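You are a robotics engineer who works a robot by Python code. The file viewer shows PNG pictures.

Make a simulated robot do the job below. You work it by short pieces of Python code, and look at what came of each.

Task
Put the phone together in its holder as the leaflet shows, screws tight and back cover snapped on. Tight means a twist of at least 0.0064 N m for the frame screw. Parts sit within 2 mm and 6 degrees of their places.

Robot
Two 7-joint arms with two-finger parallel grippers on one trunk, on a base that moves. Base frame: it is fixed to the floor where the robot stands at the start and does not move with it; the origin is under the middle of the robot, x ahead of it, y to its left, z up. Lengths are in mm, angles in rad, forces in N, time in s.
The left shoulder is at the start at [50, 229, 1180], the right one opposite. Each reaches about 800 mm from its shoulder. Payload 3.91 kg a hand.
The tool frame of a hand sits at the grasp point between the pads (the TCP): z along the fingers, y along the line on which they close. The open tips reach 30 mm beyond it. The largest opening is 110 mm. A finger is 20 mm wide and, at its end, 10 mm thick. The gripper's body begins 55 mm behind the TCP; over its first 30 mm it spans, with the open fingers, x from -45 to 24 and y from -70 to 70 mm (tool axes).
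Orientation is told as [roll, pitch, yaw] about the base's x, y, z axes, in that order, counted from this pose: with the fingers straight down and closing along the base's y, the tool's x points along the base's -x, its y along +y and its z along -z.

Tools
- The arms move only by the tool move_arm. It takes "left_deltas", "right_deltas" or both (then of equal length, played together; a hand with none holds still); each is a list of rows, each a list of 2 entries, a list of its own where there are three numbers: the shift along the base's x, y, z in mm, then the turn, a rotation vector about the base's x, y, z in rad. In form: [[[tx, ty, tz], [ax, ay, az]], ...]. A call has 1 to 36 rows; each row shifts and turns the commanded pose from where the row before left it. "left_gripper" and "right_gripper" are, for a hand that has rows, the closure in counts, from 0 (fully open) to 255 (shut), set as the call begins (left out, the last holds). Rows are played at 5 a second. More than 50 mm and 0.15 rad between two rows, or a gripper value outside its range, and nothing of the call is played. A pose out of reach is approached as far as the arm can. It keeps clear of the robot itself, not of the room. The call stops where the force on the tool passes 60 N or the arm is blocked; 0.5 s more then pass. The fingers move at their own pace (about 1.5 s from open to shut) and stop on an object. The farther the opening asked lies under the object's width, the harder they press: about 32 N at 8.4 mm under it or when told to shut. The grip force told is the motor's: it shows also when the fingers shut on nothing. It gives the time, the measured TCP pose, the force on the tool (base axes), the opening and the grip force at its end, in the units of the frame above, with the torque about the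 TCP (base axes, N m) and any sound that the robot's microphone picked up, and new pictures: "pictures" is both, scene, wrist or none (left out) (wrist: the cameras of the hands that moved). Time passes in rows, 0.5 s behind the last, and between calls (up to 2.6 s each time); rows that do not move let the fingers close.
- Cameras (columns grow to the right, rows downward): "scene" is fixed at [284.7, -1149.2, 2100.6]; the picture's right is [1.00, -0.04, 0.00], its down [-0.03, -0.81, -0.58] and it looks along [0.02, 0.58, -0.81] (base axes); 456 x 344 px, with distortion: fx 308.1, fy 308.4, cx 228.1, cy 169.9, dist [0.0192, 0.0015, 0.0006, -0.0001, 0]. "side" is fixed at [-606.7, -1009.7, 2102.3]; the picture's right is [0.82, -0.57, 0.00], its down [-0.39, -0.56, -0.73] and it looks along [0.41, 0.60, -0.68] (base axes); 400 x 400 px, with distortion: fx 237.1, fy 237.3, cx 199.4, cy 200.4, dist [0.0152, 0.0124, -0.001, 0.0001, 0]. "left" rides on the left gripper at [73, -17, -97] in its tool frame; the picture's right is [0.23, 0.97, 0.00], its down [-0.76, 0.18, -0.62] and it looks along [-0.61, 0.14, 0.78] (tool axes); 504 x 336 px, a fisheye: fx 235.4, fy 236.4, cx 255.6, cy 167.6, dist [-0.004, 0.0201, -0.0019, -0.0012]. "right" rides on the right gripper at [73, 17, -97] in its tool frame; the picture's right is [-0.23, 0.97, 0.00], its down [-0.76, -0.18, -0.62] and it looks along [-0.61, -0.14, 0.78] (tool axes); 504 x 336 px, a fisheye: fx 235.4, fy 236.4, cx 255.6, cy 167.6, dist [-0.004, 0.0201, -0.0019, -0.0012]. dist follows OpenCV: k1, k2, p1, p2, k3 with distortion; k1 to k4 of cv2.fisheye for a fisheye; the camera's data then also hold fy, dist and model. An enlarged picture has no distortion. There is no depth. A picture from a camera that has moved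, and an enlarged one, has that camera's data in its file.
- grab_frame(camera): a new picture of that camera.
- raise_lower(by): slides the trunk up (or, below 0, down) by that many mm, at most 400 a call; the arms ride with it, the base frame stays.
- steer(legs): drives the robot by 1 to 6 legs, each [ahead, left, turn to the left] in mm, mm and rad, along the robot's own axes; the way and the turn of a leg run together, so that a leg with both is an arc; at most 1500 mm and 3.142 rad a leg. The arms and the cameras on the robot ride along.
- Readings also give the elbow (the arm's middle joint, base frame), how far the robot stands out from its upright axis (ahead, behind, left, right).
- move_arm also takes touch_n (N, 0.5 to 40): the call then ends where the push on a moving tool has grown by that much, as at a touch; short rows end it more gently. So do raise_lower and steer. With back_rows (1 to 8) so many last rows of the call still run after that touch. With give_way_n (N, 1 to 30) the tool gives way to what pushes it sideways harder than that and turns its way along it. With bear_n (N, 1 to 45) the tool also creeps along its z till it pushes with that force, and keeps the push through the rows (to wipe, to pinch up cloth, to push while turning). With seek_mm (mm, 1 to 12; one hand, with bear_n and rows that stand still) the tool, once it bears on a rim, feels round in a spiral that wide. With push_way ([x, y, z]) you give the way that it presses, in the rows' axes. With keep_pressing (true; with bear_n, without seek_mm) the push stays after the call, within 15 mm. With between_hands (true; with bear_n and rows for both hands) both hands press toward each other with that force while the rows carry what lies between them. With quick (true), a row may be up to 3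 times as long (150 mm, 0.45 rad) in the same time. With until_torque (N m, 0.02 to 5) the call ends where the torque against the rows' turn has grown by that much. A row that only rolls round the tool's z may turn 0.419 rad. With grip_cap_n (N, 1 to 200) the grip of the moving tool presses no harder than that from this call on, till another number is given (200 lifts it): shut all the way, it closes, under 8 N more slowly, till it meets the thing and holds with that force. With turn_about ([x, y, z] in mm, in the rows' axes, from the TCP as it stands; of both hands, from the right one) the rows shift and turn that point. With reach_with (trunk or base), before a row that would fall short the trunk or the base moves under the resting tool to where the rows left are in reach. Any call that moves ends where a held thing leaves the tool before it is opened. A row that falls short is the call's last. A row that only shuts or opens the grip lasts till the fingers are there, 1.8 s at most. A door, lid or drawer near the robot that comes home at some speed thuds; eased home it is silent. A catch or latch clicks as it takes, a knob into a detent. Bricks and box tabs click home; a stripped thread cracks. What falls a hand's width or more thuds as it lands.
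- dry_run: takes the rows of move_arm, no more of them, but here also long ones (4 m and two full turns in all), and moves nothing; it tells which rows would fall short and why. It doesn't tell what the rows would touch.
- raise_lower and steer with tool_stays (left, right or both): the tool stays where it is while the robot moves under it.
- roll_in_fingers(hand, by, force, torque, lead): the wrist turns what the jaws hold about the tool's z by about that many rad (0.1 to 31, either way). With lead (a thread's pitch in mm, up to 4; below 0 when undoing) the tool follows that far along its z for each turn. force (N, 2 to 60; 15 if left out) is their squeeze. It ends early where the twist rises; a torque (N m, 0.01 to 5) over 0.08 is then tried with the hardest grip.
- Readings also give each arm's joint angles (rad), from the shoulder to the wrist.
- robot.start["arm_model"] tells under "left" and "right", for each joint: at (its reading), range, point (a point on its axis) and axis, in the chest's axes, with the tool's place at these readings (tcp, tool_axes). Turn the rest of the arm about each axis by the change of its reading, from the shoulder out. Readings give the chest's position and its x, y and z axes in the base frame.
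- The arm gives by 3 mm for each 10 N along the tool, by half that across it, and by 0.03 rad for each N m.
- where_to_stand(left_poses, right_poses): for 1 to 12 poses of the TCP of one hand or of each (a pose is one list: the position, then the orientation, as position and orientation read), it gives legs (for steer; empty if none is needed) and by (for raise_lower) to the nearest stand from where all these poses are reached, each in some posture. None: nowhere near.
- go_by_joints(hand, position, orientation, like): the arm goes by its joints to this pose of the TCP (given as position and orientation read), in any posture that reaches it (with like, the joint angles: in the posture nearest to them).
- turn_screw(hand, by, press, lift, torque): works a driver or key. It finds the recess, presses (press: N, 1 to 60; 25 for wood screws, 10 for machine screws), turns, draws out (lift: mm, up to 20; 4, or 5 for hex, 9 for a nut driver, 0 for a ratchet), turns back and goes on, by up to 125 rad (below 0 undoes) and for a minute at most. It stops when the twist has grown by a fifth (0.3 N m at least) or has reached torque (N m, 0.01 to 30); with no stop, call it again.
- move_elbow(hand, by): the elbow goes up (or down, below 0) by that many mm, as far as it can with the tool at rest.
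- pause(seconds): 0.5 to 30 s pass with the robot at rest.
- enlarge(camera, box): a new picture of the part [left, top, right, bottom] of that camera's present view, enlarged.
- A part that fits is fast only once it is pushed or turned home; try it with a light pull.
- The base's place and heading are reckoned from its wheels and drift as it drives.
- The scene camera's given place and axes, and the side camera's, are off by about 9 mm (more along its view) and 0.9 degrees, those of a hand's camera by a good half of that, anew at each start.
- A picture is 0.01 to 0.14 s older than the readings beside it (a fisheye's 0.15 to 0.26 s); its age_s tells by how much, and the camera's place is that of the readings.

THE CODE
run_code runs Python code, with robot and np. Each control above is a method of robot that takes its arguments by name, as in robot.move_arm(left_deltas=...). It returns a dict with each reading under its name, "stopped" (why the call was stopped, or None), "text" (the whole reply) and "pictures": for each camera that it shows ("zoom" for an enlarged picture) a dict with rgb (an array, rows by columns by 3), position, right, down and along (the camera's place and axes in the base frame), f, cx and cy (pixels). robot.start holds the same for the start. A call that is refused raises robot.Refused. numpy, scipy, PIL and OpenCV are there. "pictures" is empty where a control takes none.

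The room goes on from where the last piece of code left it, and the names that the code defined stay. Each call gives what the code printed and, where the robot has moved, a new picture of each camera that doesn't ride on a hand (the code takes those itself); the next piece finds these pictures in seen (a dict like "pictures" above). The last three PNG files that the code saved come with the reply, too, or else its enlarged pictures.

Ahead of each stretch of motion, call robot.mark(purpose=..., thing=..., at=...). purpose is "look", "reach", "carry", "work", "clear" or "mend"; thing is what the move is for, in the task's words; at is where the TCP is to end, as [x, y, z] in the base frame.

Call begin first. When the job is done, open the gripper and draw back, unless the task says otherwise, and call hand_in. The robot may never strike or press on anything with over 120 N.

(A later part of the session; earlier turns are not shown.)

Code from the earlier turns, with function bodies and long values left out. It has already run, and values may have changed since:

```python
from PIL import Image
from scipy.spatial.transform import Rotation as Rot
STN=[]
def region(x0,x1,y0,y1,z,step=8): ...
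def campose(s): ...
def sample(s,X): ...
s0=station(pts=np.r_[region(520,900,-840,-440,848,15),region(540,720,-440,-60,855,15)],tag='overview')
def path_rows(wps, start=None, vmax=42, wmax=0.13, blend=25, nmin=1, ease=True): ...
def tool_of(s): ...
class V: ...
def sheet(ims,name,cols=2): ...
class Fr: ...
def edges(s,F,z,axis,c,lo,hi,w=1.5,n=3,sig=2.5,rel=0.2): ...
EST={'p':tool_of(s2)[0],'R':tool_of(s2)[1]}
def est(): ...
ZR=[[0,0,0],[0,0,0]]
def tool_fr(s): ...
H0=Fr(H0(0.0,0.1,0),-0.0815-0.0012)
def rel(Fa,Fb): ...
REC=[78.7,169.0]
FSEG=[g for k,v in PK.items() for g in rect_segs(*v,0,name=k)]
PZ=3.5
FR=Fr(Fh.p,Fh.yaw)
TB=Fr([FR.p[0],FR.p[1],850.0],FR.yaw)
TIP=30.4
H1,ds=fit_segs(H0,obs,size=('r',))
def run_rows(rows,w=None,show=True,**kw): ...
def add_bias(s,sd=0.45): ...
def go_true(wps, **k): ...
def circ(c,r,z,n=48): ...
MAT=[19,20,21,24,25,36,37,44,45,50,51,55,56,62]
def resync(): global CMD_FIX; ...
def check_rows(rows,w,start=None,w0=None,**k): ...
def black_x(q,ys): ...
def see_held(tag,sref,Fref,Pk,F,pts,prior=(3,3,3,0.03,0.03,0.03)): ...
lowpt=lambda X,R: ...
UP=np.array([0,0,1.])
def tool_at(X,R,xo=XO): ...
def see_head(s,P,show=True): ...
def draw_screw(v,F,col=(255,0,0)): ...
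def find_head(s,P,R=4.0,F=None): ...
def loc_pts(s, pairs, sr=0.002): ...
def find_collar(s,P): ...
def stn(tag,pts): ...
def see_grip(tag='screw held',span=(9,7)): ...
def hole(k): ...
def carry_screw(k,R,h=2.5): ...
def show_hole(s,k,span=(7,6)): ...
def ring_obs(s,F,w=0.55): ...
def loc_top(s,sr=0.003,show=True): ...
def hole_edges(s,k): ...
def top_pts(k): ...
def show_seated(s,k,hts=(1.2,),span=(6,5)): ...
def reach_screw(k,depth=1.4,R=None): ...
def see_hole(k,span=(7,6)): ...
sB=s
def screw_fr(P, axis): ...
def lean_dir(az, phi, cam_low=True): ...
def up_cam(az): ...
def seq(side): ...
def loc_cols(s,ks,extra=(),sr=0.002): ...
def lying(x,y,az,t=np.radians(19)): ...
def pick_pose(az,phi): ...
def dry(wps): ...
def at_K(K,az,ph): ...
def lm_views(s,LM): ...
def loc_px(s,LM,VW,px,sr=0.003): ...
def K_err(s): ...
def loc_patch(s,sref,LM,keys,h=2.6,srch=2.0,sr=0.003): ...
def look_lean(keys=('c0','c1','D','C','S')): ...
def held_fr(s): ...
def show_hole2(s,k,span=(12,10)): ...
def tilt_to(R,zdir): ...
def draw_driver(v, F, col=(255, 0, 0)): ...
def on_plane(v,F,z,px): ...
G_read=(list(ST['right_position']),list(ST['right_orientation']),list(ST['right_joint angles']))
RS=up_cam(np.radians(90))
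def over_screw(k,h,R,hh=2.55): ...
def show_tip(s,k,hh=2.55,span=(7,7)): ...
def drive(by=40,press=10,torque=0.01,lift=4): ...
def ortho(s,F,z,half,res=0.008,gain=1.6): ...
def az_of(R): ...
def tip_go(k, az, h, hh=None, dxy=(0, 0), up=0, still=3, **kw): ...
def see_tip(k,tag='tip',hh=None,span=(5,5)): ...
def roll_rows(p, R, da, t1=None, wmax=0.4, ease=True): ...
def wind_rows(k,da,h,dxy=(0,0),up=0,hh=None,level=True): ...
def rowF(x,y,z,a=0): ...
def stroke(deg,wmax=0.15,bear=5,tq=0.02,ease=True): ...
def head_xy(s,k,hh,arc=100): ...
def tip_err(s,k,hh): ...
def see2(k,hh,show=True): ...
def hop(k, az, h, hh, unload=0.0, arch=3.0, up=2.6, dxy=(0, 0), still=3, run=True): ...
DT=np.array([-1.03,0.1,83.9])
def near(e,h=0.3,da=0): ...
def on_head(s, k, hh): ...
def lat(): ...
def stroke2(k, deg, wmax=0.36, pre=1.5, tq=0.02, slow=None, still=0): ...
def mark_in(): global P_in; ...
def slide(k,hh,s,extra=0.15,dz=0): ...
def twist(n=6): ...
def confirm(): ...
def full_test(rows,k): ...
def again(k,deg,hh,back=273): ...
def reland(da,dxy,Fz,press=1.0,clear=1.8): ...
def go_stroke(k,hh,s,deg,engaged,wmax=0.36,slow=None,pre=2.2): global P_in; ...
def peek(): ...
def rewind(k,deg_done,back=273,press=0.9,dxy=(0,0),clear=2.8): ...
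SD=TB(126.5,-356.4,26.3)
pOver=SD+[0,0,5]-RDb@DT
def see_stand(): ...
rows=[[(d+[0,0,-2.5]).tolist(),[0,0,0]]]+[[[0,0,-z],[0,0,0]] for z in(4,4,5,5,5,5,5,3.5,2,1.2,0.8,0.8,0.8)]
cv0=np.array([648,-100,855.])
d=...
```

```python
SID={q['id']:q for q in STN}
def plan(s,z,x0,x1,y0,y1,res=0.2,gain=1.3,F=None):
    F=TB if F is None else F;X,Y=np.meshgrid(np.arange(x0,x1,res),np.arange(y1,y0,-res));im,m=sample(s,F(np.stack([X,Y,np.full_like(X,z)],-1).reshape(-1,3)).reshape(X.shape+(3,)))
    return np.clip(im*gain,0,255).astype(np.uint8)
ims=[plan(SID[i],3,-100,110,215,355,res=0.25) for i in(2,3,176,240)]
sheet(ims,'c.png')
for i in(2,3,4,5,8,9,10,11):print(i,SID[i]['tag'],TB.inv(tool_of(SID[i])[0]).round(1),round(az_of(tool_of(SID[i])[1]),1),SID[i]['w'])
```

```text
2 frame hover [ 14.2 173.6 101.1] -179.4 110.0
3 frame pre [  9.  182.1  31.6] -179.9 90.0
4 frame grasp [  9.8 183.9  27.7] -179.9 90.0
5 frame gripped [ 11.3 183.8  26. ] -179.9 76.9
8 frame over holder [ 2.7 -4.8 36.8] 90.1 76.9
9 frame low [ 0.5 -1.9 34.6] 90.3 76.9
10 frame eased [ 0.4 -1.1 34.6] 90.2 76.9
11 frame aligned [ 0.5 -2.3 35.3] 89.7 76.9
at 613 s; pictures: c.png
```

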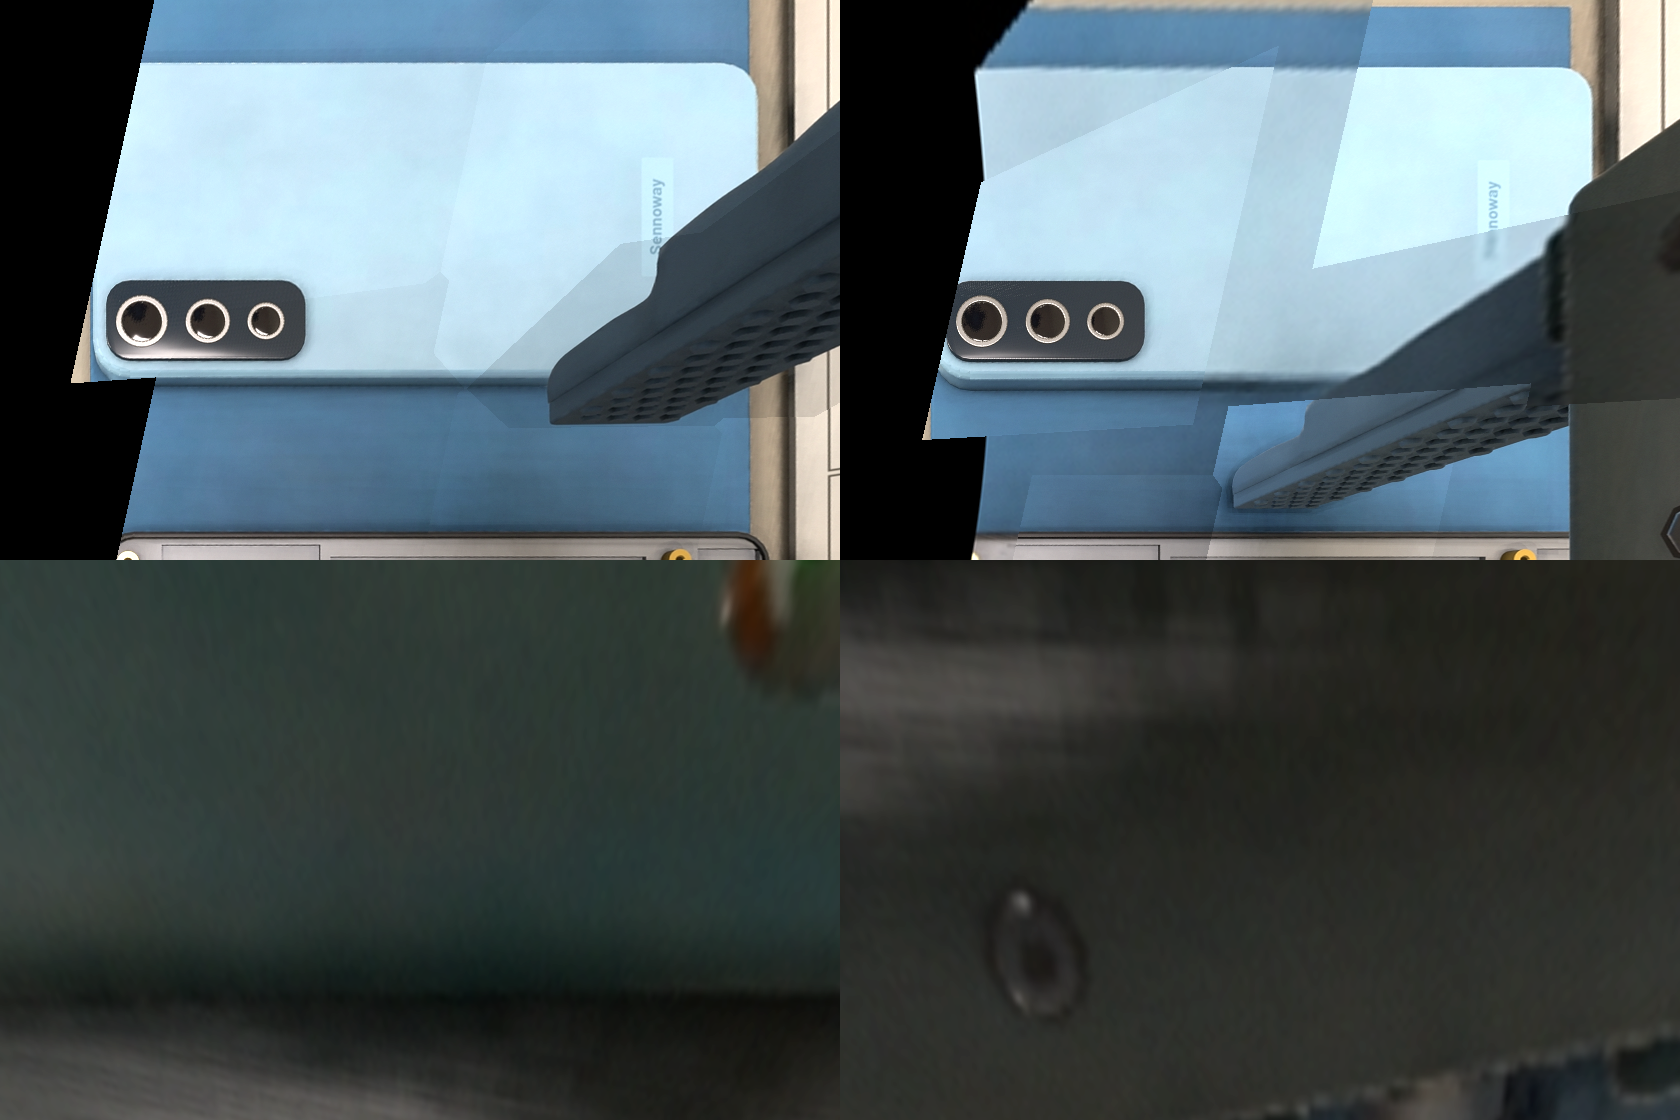

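```python
for i in(2,3):
    q=SID[i];C_=TB.inv(campose(q)[0]);print(i,C_.round(1))
    for x in(-40,-10,20,60):
        print('  x',x,'far',edges(q,TB,0,1,341.5,x-4,x+4,w=3,n=3),'near',edges(q,TB,0,1,263,x-4,x+4,w=6,n=5))
    print('  +X',edges(q,TB,0,0,91,315,328,w=3,n=3),'-X',edges(q,TB,0,0,-76,270,276,w=3,n=4))
v1=V(SID[2],TB(-68,266,-3),(16,12),800,gain=1.0,up=UP);v2=V(SID[3],TB(-68,266,-3),(16,12),800,gain=1.0,up=UP)
v3=V(SID[2],TB(-10,263,-3),(16,12),800,gain=1.0,up=UP);v4=V(SID[3],TB(-20,263,-3),(16,12),800,gain=1.0,up=UP)
sheet([v1,v2,v3,v4],'c.png')
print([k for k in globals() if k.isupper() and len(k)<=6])
```

```text
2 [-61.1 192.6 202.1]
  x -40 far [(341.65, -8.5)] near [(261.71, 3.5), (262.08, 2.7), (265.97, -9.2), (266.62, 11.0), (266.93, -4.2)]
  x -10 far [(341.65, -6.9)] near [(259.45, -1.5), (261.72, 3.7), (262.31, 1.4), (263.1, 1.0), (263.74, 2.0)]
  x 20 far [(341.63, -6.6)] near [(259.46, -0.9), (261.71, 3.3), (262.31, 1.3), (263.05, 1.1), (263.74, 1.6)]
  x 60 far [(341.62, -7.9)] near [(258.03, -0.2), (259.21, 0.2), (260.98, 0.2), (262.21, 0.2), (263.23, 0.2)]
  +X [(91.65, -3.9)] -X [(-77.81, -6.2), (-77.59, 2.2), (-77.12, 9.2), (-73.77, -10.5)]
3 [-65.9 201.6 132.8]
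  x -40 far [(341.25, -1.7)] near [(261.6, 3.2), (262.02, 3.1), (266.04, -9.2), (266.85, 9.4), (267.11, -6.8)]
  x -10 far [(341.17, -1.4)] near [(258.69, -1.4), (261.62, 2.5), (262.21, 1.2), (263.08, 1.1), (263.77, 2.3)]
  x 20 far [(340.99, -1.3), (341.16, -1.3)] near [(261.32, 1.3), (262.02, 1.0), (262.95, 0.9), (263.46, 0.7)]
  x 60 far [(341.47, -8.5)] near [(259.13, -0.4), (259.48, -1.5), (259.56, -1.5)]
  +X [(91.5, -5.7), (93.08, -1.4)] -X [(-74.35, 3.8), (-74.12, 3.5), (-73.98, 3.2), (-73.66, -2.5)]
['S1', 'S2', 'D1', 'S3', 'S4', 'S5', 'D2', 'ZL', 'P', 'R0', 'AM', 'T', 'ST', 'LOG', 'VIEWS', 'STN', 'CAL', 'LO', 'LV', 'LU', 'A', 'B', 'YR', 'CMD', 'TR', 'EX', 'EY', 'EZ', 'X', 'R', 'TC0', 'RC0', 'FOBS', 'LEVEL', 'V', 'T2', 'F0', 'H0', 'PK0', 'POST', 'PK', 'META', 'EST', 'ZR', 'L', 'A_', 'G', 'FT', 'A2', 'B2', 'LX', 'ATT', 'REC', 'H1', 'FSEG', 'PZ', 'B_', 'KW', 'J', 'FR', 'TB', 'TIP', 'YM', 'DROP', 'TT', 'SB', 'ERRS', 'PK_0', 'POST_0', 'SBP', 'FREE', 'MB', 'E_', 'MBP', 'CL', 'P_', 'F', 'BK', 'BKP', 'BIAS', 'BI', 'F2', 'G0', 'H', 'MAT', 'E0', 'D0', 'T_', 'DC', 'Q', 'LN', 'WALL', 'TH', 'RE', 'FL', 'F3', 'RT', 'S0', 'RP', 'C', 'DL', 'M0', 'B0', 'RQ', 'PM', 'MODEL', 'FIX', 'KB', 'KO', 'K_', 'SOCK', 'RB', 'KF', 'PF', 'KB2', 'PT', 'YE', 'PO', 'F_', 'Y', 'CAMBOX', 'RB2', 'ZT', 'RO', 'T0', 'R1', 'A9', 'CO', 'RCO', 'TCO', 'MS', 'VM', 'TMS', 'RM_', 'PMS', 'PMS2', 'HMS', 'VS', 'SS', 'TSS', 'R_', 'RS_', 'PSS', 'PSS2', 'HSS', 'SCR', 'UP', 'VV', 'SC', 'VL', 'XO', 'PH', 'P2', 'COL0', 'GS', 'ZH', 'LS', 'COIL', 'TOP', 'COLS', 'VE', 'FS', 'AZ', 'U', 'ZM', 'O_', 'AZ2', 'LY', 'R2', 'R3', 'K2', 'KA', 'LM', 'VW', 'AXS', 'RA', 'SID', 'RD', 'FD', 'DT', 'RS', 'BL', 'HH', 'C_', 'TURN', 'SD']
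at 613 s; pictures: c.png
```

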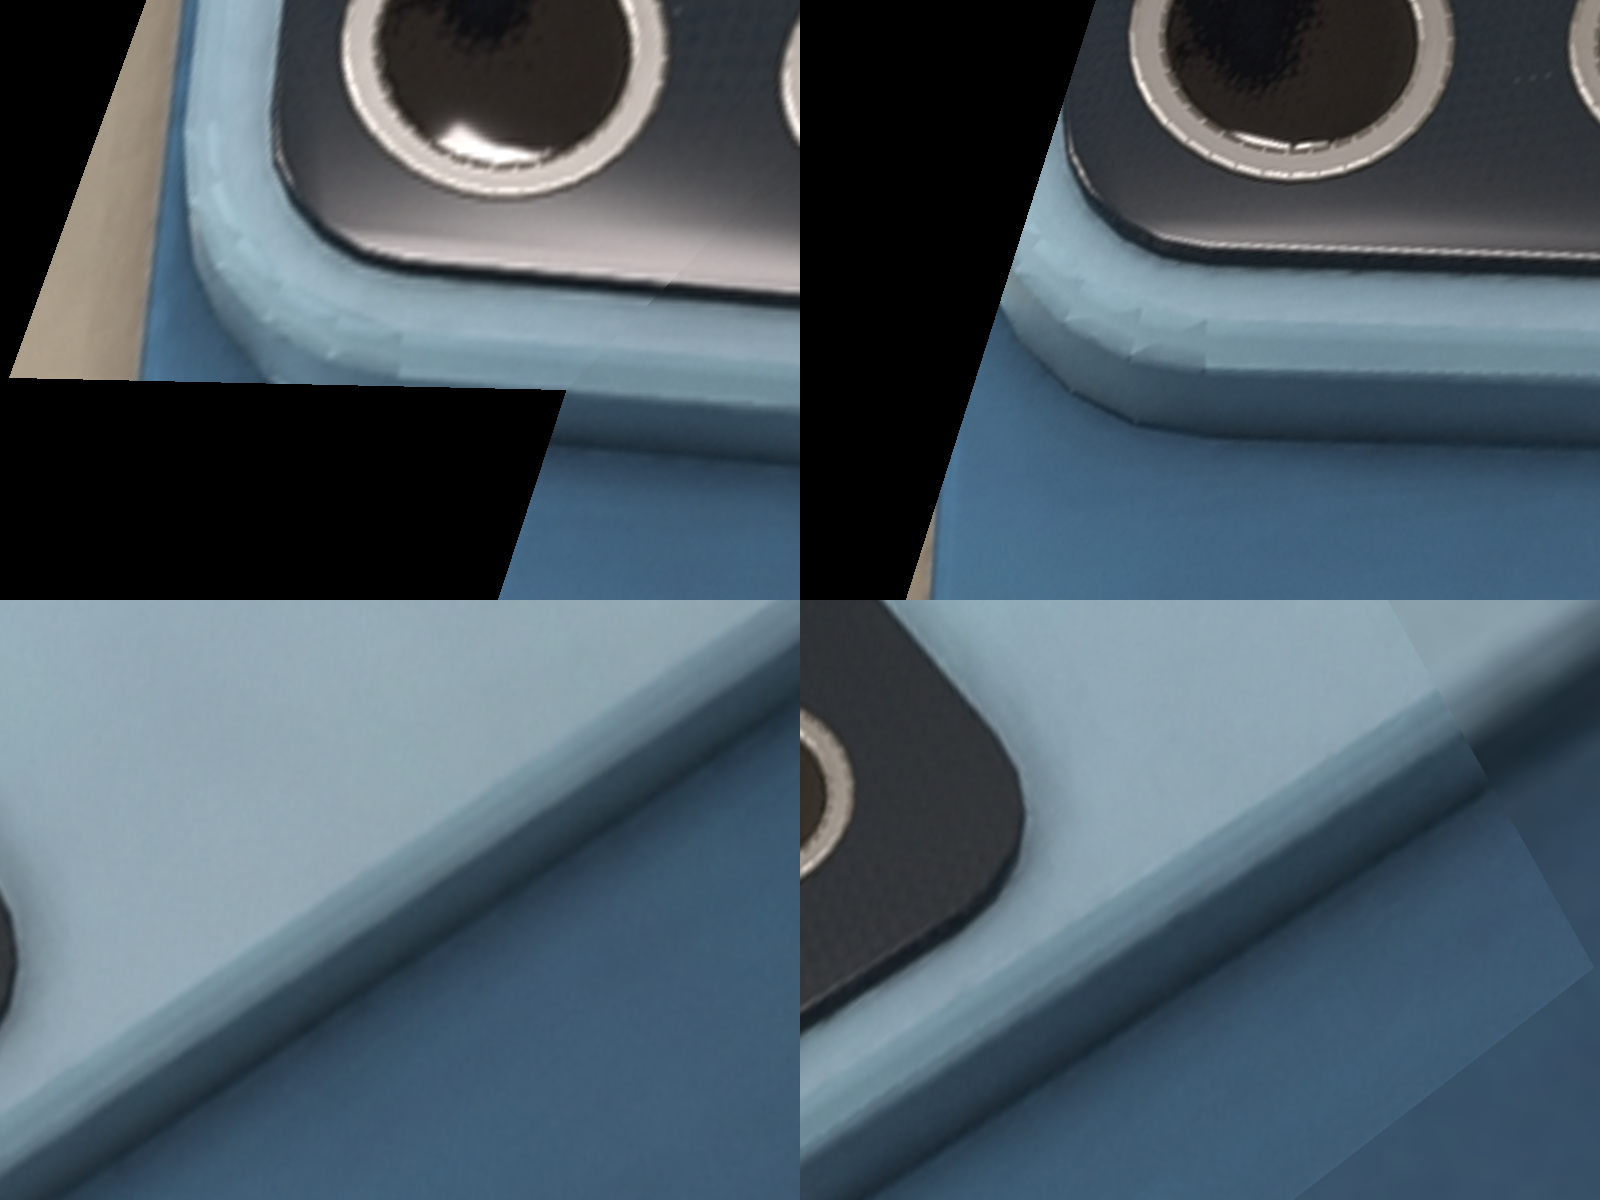

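```python
print('FSEG',FSEG);print('REC',REC);print('H1',H1,rel(FR,H1));print('H0',H0);print('MAT',MAT,'PZ',PZ)
q=SID[170];vs=[V(q,FR(-33,79,1),(12,9),800,gain=1.4,up=UP),V(SID[7],TB(-66,150,-3),(16,12),800,gain=1.3,up=UP),V(sB,FR(36,80,1),(12,9),800,gain=1.4,up=UP),V(SID[184],FR(37,-78,1),(12,9),800,gain=1.4,up=UP)]
sheet(vs,'c.png')
```

```text
: 1, 'name': 'motor', 'side': 'y'}, {'ax': 1, 'sg': -1, 'c': np.float64(-78.9444856017879), 'lo': np.float64(-28.772511162043713), 'hi': np.float64(-24.50039116204371), 'z': 0, 'pol': 1, 'name': 'motor', 'side': 'y'}, {'ax': 1, 'sg': 1, 'c': np.float64(-68.44979560178791), 'lo': np.float64(-33.044631162043714), 'hi': np.float64(-28.772511162043713), 'z': 0, 'pol': 1, 'name': 'motor', 'side': 'Y'}, {'ax': 1, 'sg': 1, 'c': np.float64(-68.44979560178791), 'lo': np.float64(-28.772511162043713), 'hi': np.float64(-24.50039116204371), 'z': 0, 'pol': 1, 'name': 'motor', 'side': 'Y'}, {'ax': 0, 'sg': -1, 'c': np.float64(-34.62258275811431), 'lo': np.float64(66.00158674058201), 'hi': np.float64(72.33498674058201), 'z': 0, 'pol': 1, 'name': 'gold', 'side': 'x'}, {'ax': 0, 'sg': -1, 'c': np.float64(-34.62258275811431), 'lo': np.float64(72.33498674058201), 'hi': np.float64(78.66838674058201), 'z': 0, 'pol': 1, 'name': 'gold', 'side': 'x'}, {'ax': 0, 'sg': 1, 'c': np.float64(-20.005332758114317), 'lo': np.float64(66.00158674058201), 'hi': np.float64(72.33498674058201), 'z': 0, 'pol': 1, 'name': 'gold', 'side': 'X'}, {'ax': 0, 'sg': 1, 'c': np.float64(-20.005332758114317), 'lo': np.float64(72.33498674058201), 'hi': np.float64(78.66838674058201), 'z': 0, 'pol': 1, 'name': 'gold', 'side': 'X'}, {'ax': 1, 'sg': -1, 'c': np.float64(65.00158674058201), 'lo': np.float64(-33.62258275811431), 'hi': np.float64(-27.313957758114313), 'z': 0, 'pol': 1, 'name':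 'gold', 'side': 'y'}, {'ax': 1, 'sg': -1, 'c': np.float64(65.00158674058201), 'lo': np.float64(-27.313957758114313), 'hi': np.float64(-21.005332758114317), 'z': 0, 'pol': 1, 'name': 'gold', 'side': 'y'}, {'ax': 1, 'sg': 1, 'c': np.float64(79.66838674058201), 'lo': np.float64(-33.62258275811431), 'hi': np.float64(-27.313957758114313), 'z': 0, 'pol': 1, 'name': 'gold', 'side': 'Y'}, {'ax': 1, 'sg': 1, 'c': np.float64(79.66838674058201), 'lo': np.float64(-27.313957758114313), 'hi': np.float64(-21.005332758114317), 'z': 0, 'pol': 1, 'name': 'gold', 'side': 'Y'}, {'ax': 0, 'sg': -1, 'c': np.float64(-33.617597090267076), 'lo': np.float64(50.37312659348), 'hi': np.float64(55.69075159348), 'z': 0, 'pol': 1, 'name': 'silver', 'side': 'x'}, {'ax': 0, 'sg': -1, 'c': np.float64(-33.617597090267076), 'lo': np.float64(55.69075159348), 'hi': np.float64(61.00837659348), 'z': 0, 'pol': 1, 'name': 'silver', 'side': 'x'}, {'ax': 0, 'sg': 1, 'c': np.float64(-21.01207709026707), 'lo': np.float64(50.37312659348), 'hi': np.float64(55.69075159348), 'z': 0, 'pol': 1, 'name': 'silver', 'side': 'X'}, {'ax': 0, 'sg': 1, 'c': np.float64(-21.01207709026707), 'lo': np.float64(55.69075159348), 'hi': np.float64(61.00837659348), 'z': 0, 'pol': 1, 'name': 'silver', 'side': 'X'}, {'ax': 1, 'sg': -1, 'c': np.float64(49.37312659348), 'lo': np.float64(-32.617597090267076), 'hi': np.float64(-27.314837090267073), 'z': 0, 'pol': 1, 'name': 'silver', 'side': 'y'}, {'ax': 1, 'sg': -1, 'c': np.float64(49.37312659348), 'lo': np.float64(-27.314837090267073), 'hi': np.float64(-22.01207709026707), 'z': 0, 'pol': 1, 'name': 'silver', 'side': 'y'}, {'ax': 1, 'sg': 1, 'c': np.float64(62.00837659348), 'lo': np.float64(-32.617597090267076), 'hi': np.float64(-27.314837090267073), 'z': 0, 'pol': 1, 'name': 'silver', 'side':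 'Y'}, {'ax': 1, 'sg': 1, 'c': np.float64(62.00837659348), 'lo': np.float64(-27.314837090267073), 'hi': np.float64(-22.01207709026707), 'z': 0, 'pol': 1, 'name': 'silver', 'side': 'Y'}, {'ax': 0, 'sg': -1, 'c': np.float64(-32.598593720696655), 'lo': np.float64(36.786112274750856), 'hi': np.float64(41.07805227475085), 'z': 0, 'pol': 1, 'name': 'black', 'side': 'x'}, {'ax': 0, 'sg': -1, 'c': np.float64(-32.598593720696655), 'lo': np.float64(41.07805227475085), 'hi': np.float64(45.36999227475085), 'z': 0, 'pol': 1, 'name': 'black', 'side': 'x'}, {'ax': 0, 'sg': 1, 'c': np.float64(-22.01471372069666), 'lo': np.float64(36.786112274750856), 'hi': np.float64(41.07805227475085), 'z': 0, 'pol': 1, 'name': 'black', 'side': 'X'}, {'ax': 0, 'sg': 1, 'c': np.float64(-22.01471372069666), 'lo': np.float64(41.07805227475085), 'hi': np.float64(45.36999227475085), 'z': 0, 'pol': 1, 'name': 'black', 'side': 'X'}, {'ax': 1, 'sg': -1, 'c': np.float64(35.786112274750856), 'lo': np.float64(-31.59859372069666), 'hi': np.float64(-27.30665372069666), 'z': 0, 'pol': 1, 'name': 'black', 'side': 'y'}, {'ax': 1, 'sg': -1, 'c': np.float64(35.786112274750856), 'lo': np.float64(-27.30665372069666), 'hi': np.float64(-23.01471372069666), 'z': 0, 'pol': 1, 'name': 'black', 'side': 'y'}, {'ax': 1, 'sg': 1, 'c': np.float64(46.36999227475085), 'lo': np.float64(-31.59859372069666), 'hi': np.float64(-27.30665372069666), 'z': 0, 'pol': 1, 'name': 'black', 'side': 'Y'}, {'ax': 1, 'sg': 1, 'c': np.float64(46.36999227475085), 'lo': np.float64(-27.30665372069666), 'hi': np.float64(-23.01471372069666), 'z': 0, 'pol': 1, 'name': 'black', 'side': 'Y'}, {'ax': 0, 'sg': -1, 'c': np.float64(-5.871381247878237), 'lo': np.float64(71.61789471408686), 'hi': np.float64(75.44901971408686), 'z': 0, 'pol': 1, 'name': 'front', 'side':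 'x'}, {'ax': 0, 'sg': -1, 'c': np.float64(-5.871381247878237), 'lo': np.float64(75.44901971408686), 'hi': np.float64(79.28014471408686), 'z': 0, 'pol': 1, 'name': 'front', 'side': 'x'}, {'ax': 0, 'sg': 1, 'c': np.float64(3.741318752121762), 'lo': np.float64(71.61789471408686), 'hi': np.float64(75.44901971408686), 'z': 0, 'pol': 1, 'name': 'front', 'side': 'X'}, {'ax': 0, 'sg': 1, 'c': np.float64(3.741318752121762), 'lo': np.float64(75.44901971408686), 'hi': np.float64(79.28014471408686), 'z': 0, 'pol': 1, 'name': 'front', 'side': 'X'}, {'ax': 1, 'sg': -1, 'c': np.float64(70.61789471408686), 'lo': np.float64(-4.871381247878237), 'hi': np.float64(-1.0650312478782373), 'z': 0, 'pol': 1, 'name': 'front', 'side': 'y'}, {'ax': 1, 'sg': -1, 'c': np.float64(70.61789471408686), 'lo': np.float64(-1.0650312478782373), 'hi': np.float64(2.741318752121762), 'z': 0, 'pol': 1, 'name': 'front', 'side': 'y'}, {'ax': 1, 'sg': 1, 'c': np.float64(80.28014471408686), 'lo': np.float64(-4.871381247878237), 'hi': np.float64(-1.0650312478782373), 'z': 0, 'pol': 1, 'name': 'front', 'side': 'Y'}, {'ax': 1, 'sg': 1, 'c': np.float64(80.28014471408686), 'lo': np.float64(-1.0650312478782373), 'hi': np.float64(2.741318752121762), 'z': 0, 'pol': 1, 'name': 'front', 'side': 'Y'}, {'ax': 0, 'sg': -1, 'c': np.float64(8.845230617716695), 'lo': np.float64(71.5946974839359), 'hi': np.float64(75.4258224839359), 'z': 0, 'pol': 1, 'name': 'ear', 'side': 'x'}, {'ax': 0, 'sg': -1, 'c': np.float64(8.845230617716695), 'lo': np.float64(75.4258224839359), 'hi': np.float64(79.2569474839359), 'z': 0, 'pol': 1, 'name': 'ear', 'side': 'x'}, {'ax': 0, 'sg': 1, 'c': np.float64(24.473300617716696), 'lo': np.float64(71.5946974839359), 'hi': np.float64(75.4258224839359), 'z': 0, 'pol': 1, 'name': 'ear', 'side': 'X'}, {'ax': 0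, 'sg': 1, 'c': np.float64(24.473300617716696), 'lo': np.float64(75.4258224839359), 'hi': np.float64(79.2569474839359), 'z': 0, 'pol': 1, 'name': 'ear', 'side': 'X'}, {'ax': 1, 'sg': -1, 'c': np.float64(70.5946974839359), 'lo': np.float64(9.845230617716695), 'hi': np.float64(16.659265617716695), 'z': 0, 'pol': 1, 'name': 'ear', 'side': 'y'}, {'ax': 1, 'sg': -1, 'c': np.float64(70.5946974839359), 'lo': np.float64(16.659265617716695), 'hi': np.float64(23.473300617716696), 'z': 0, 'pol': 1, 'name': 'ear', 'side': 'y'}, {'ax': 1, 'sg': 1, 'c': np.float64(80.2569474839359), 'lo': np.float64(9.845230617716695), 'hi': np.float64(16.659265617716695), 'z': 0, 'pol': 1, 'name': 'ear', 'side': 'Y'}, {'ax': 1, 'sg': 1, 'c': np.float64(80.2569474839359), 'lo': np.float64(16.659265617716695), 'hi': np.float64(23.473300617716696), 'z': 0, 'pol': 1, 'name': 'ear', 'side': 'Y'}]
REC [78.7, 169.0]
H1 Fr([ 618.23 -383.09  854.76], yaw -0.0861, up [0.001 0.   ]) Fr([-0.14 -0.31 -1.79], yaw -0.0005, up [0.001 0.   ])
H0 Fr([ 618.19 -383.14  854.75], yaw -0.0861, up [0. 0.])
MAT [19, 20, 21, 24, 25, 36, 37, 44, 45, 50, 51, 55, 56, 62] PZ 3.5
at 613 s; pictures: c.png
```

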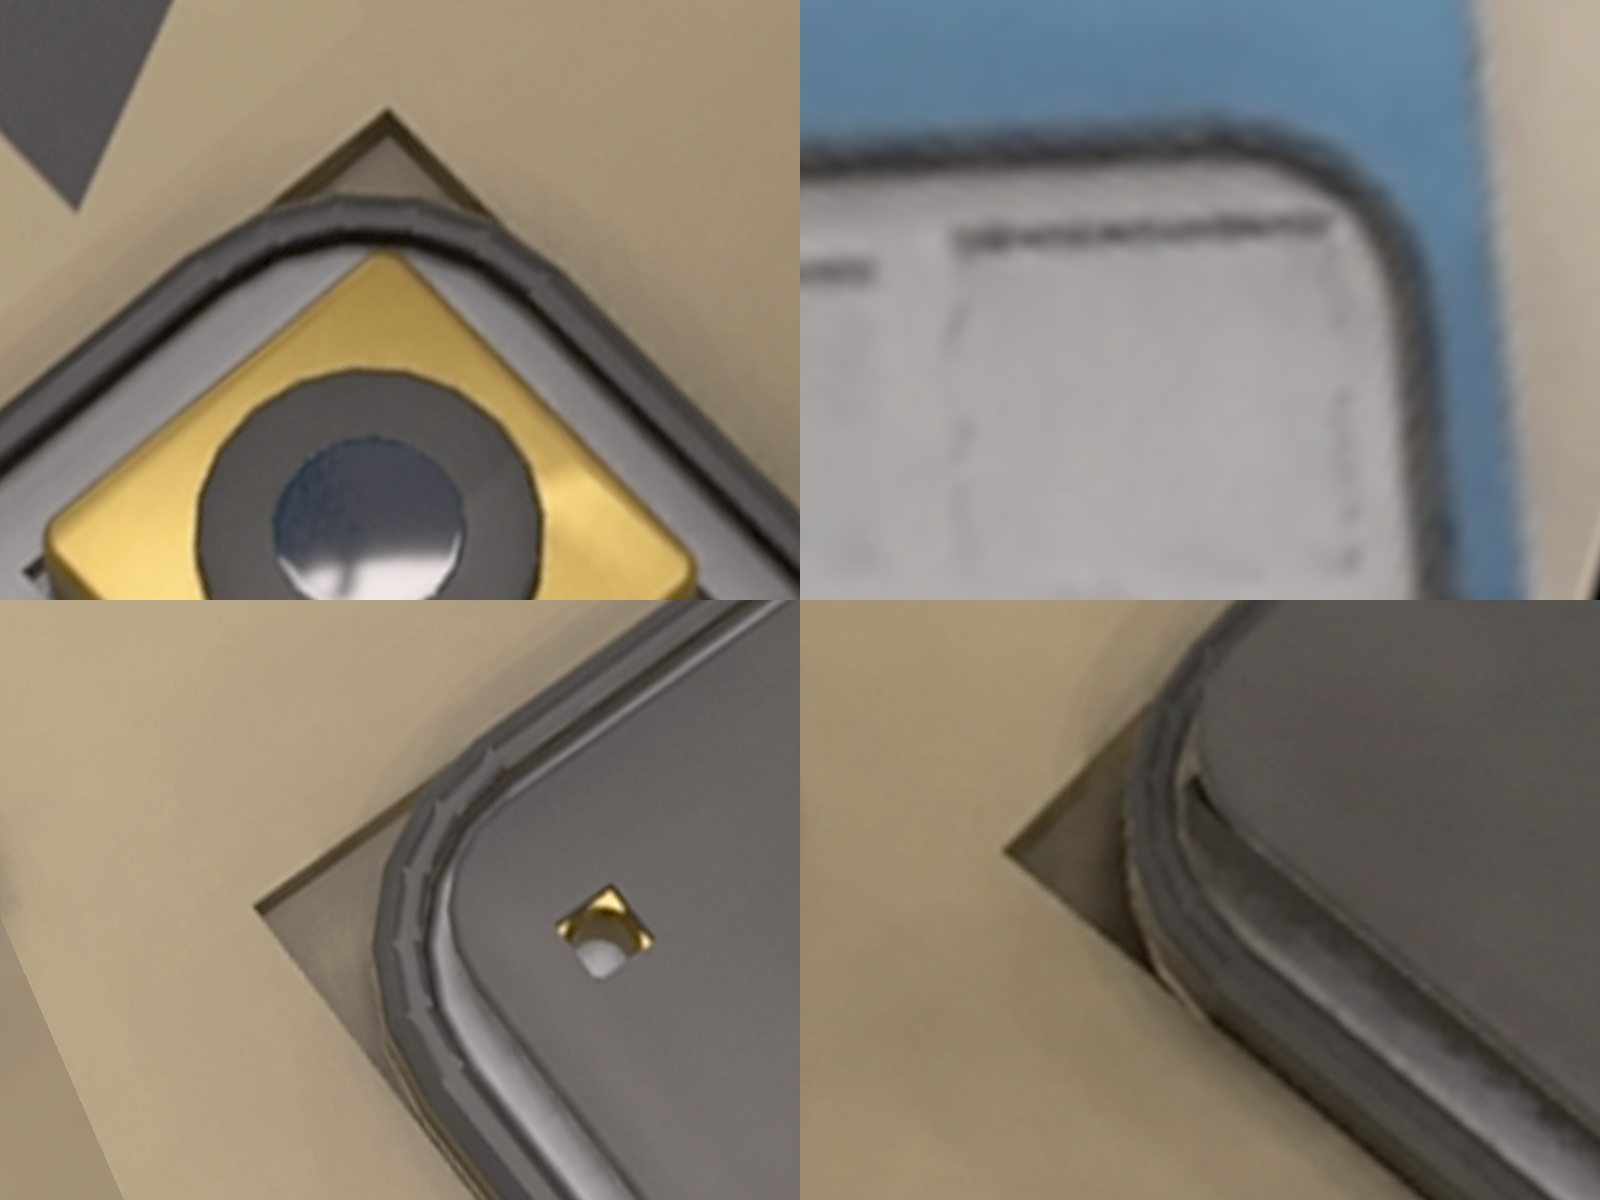

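```python
c=est();RC1=up_cam(np.radians(100))
wps=[(c[0]+[0,0,92],c[1]),(TB(70,-200,150),up_cam(np.radians(65))),(TB(5,0,90),RC1)]
rows=path_rows(wps,start=c,blend=14);print(len(rows))
p,R=c;out=[]
for d,v in rows:
    p=p+d;R=Rot.from_rotvec(v).as_matrix()@R;out.append(TB.inv(p).round(0).tolist())
print(out);check_rows(rows[3:],40,start=(c[0]+np.sum([r_[0] for r_ in rows[:3]],0),c[1]))
RCg=up_cam(np.pi);pCg=TB(5,302.2,-6.3+TIP)
print(dry(wps+[(TB(5,302,60),RCg),(pCg,RCg),(TB(0,290,60),RCg),(TB(0,0,60),RS),(FR(0,0,30),RS)]))
```

```text
13
[[127.0, -356.0, 95.0], [127.0, -356.0, 134.0], [124.0, -347.0, 166.0], [111.0, -311.0, 162.0], [98.0, -276.0, 158.0], [85.0, -240.0, 154.0], [72.0, -204.0, 150.0], [58.0, -164.0, 139.0], [45.0, -123.0, 127.0], [32.0, -82.0, 115.0], [18.0, -41.0, 102.0], [9.0, -12.0, 94.0], [5.0, 0.0, 90.0]]
clear: driver, its stand, leaflet, wall, lowest z [ 16.6 102.9  94.8  87.7  59.6] at [0 0 7 0 9] of 10
every row is in reach
at 613 s; pictures: scene, side
```

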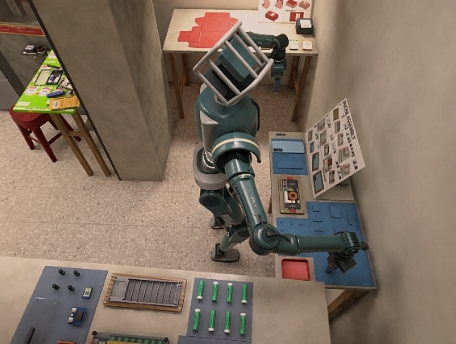

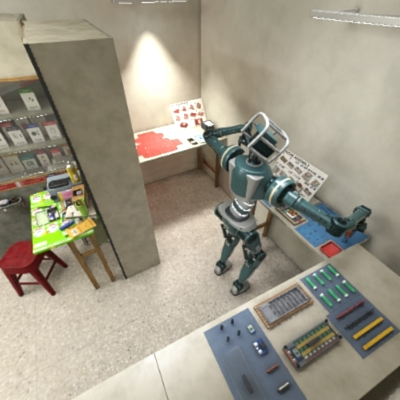

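```python
robot.mark(purpose='clear',thing='screwdriver',at=(c[0]+[0,0,95]).round(1).tolist())
r=run_rows([ZR,ZR,[[0,0,14],[0,0,0]],[[0,0,34],[0,0,0]],[[0,0,36],[0,0,0]]],w=92)
robot.mark(purpose='reach',thing='back cover',at=pCg.round(1).tolist())
c2=est();wps=[(c2[0]+TB.R@[-8,24,10],up_cam(np.radians(34))),(TB(70,-200,150),up_cam(np.radians(65))),(TB(5,22,80),RC1)]
r=go_true(wps,still=3,blend=14)
s=stn('phone before cover',np.vstack([FR(region(-58,58,-104,100,0,11))]));loc_top(s);loc_top(s);loc_top(s);sChk=s
Image.fromarray(plan(s,3.0,-60,60,-108,104,res=0.14,gain=1.3,F=FR)).save('c.png')
```

```text
t 615.7 p [712.3, -748.5, 1011.2] o [0.007, 0.001, -2.705] F [0.0, -0.2, 0.5] M [-0.01, -0.01, 0.0] w 92.2 g 0.0 chest [294.5, -218.7, 1220.3]  
t 618.8 p [626.9, -359.4, 931.1] o [0.003, -0.003, -1.479] F [-0.4, -0.4, 0.0] M [-0.02, 0.03, -0.02] w 92.2 g 0.0 chest [294.5, -218.6, 1219.9]  
  top: ring 48 feats 0 res 1.78 move [ 0.14  0.28  0.08  2.1  -1.81  0.01] sd [0.59 0.54 0.65 3.68 2.89 2.98]
  top: ring 96 feats 10 res 0.69 move [ 1.19  1.3  -0.36 -2.11  1.67  0.14] sd [0.36 0.14 0.22 1.1  2.07 0.83]
  top: ring 96 feats 10 res 0.60 move [ 0.2   0.04 -0.13 -0.4   1.18 -0.1 ] sd [0.36 0.14 0.21 1.07 2.04 0.87]
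at 619 s; pictures: scene, side, c.png
```

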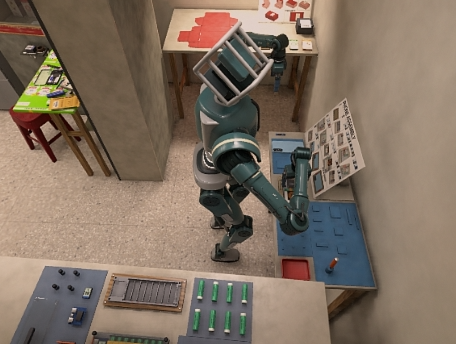

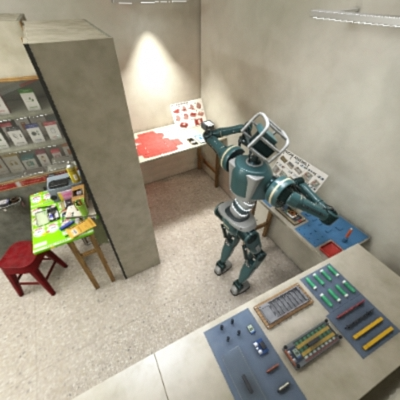

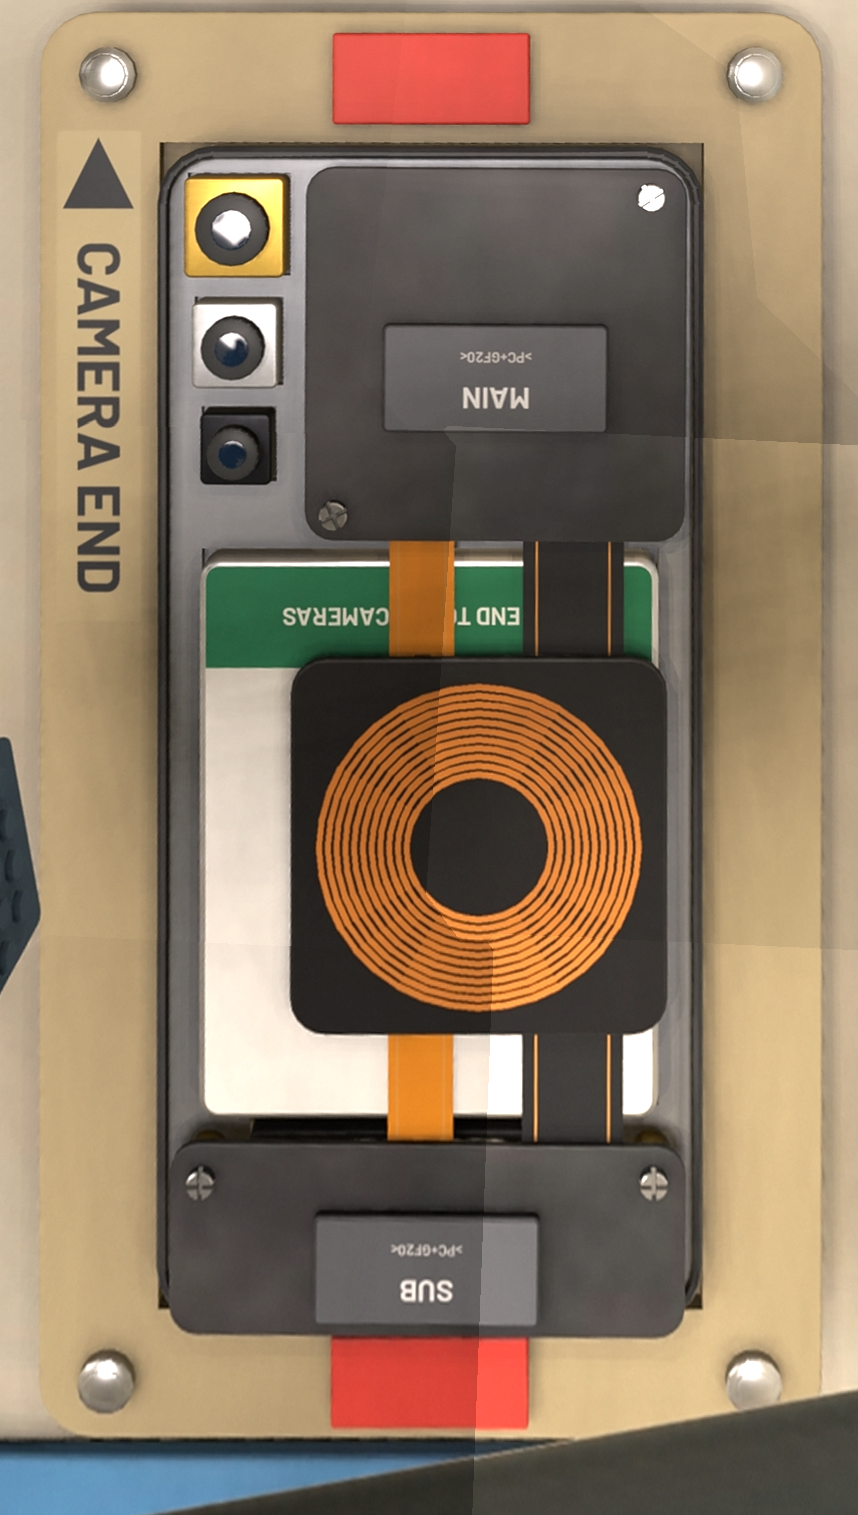

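```python
vs=[]
for k in 'DCBA':
    Fh=Fr(hole(k),FR.yaw);v=V(sChk,hole(k)+[0,0,0.6],(4.5,3.6),700,gain=1.8,up=UP);v.line(Fh(circ((0,0),1.9,0)),(0,255,0));vs.append(v)
    c,q=head_xy(sChk,k,1.2);C_=Fh.inv(campose(sChk)[0]);print(k,c.round(2),(-C_[:2]/C_[2]).round(2))
sheet(vs,'c.png');add_bias(sChk)
```

```text
D [-0.12 -0.21] [-0.25 -0.94]
C [-0.03  0.  ] [ 0.11 -0.94]
B [ 0.15 -0.12] [-0.15 -0.4 ]
A [ 0.09 -0.21] [ 0.11 -0.14]
at 619 s; pictures: c.png
```

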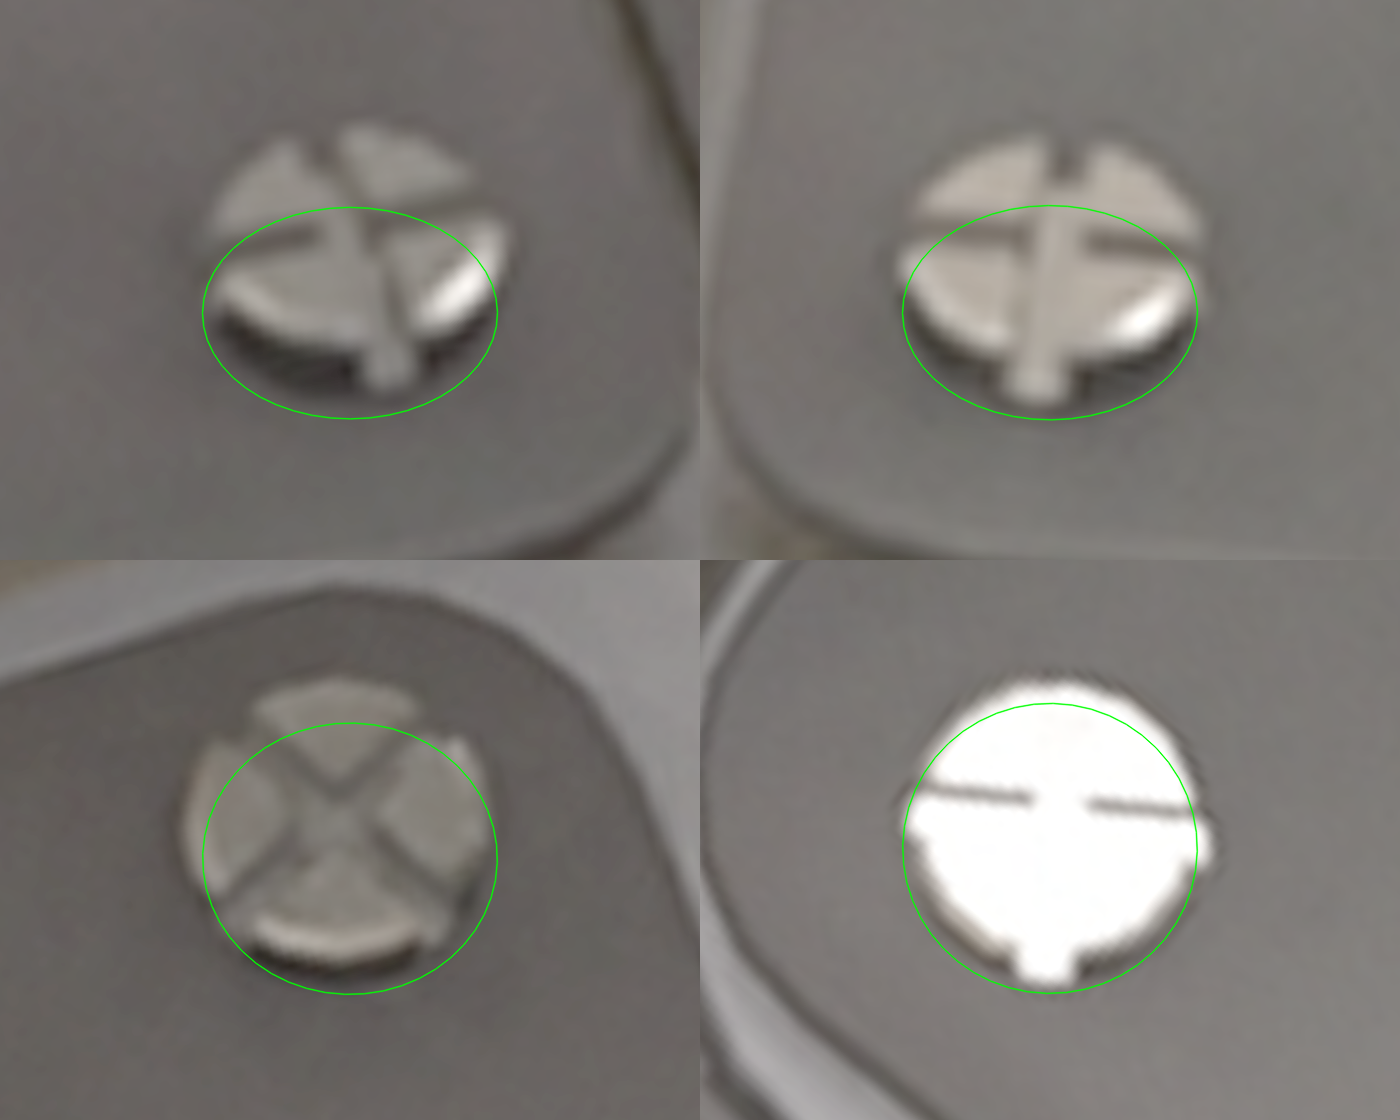

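```python
CV=Fr(TB(7.25,302.2,0),TB.yaw)   # the cover's top, x along its length (bump at -x)
pCg=CV(-2,0,-6.2+TIP);pHov=pCg+[0,0,10]
wps=[(TB(5,255,72),up_cam(np.radians(172))),(pHov+[0,0,10],RCg)]
check_rows(path_rows(wps,blend=25,start=est()),92,driver=False)
r=go_true(wps,tail=(pHov,[0.6,0.4]),still=3,blend=25)
s=stn('cover pre',CV(region(-86,86,-46,46,0,11)));sCp=s
im=plan(s,0,-92,92,-52,52,res=0.12,gain=1.0,F=CV)
Image.fromarray(im).save('c.png');print(CV.inv(campose(s)[0]))
```

```text
clear: driver, its stand, leaflet, wall, lowest z [999.  360.1  69.5 233.4  13.8] at [ 0  0  0  4 11] of 12
t 622.3 p [649.2, -83.6, 882.9] o [0.002, 0.003, -0.086] F [0.8, -0.3, 0.2] M [-0.02, 0.0, 0.01] w 92.2 g 0.1 chest [294.5, -218.6, 1219.9]  
[-76.276  19.368 135.877]
at 622 s; pictures: scene, side, c.png
```

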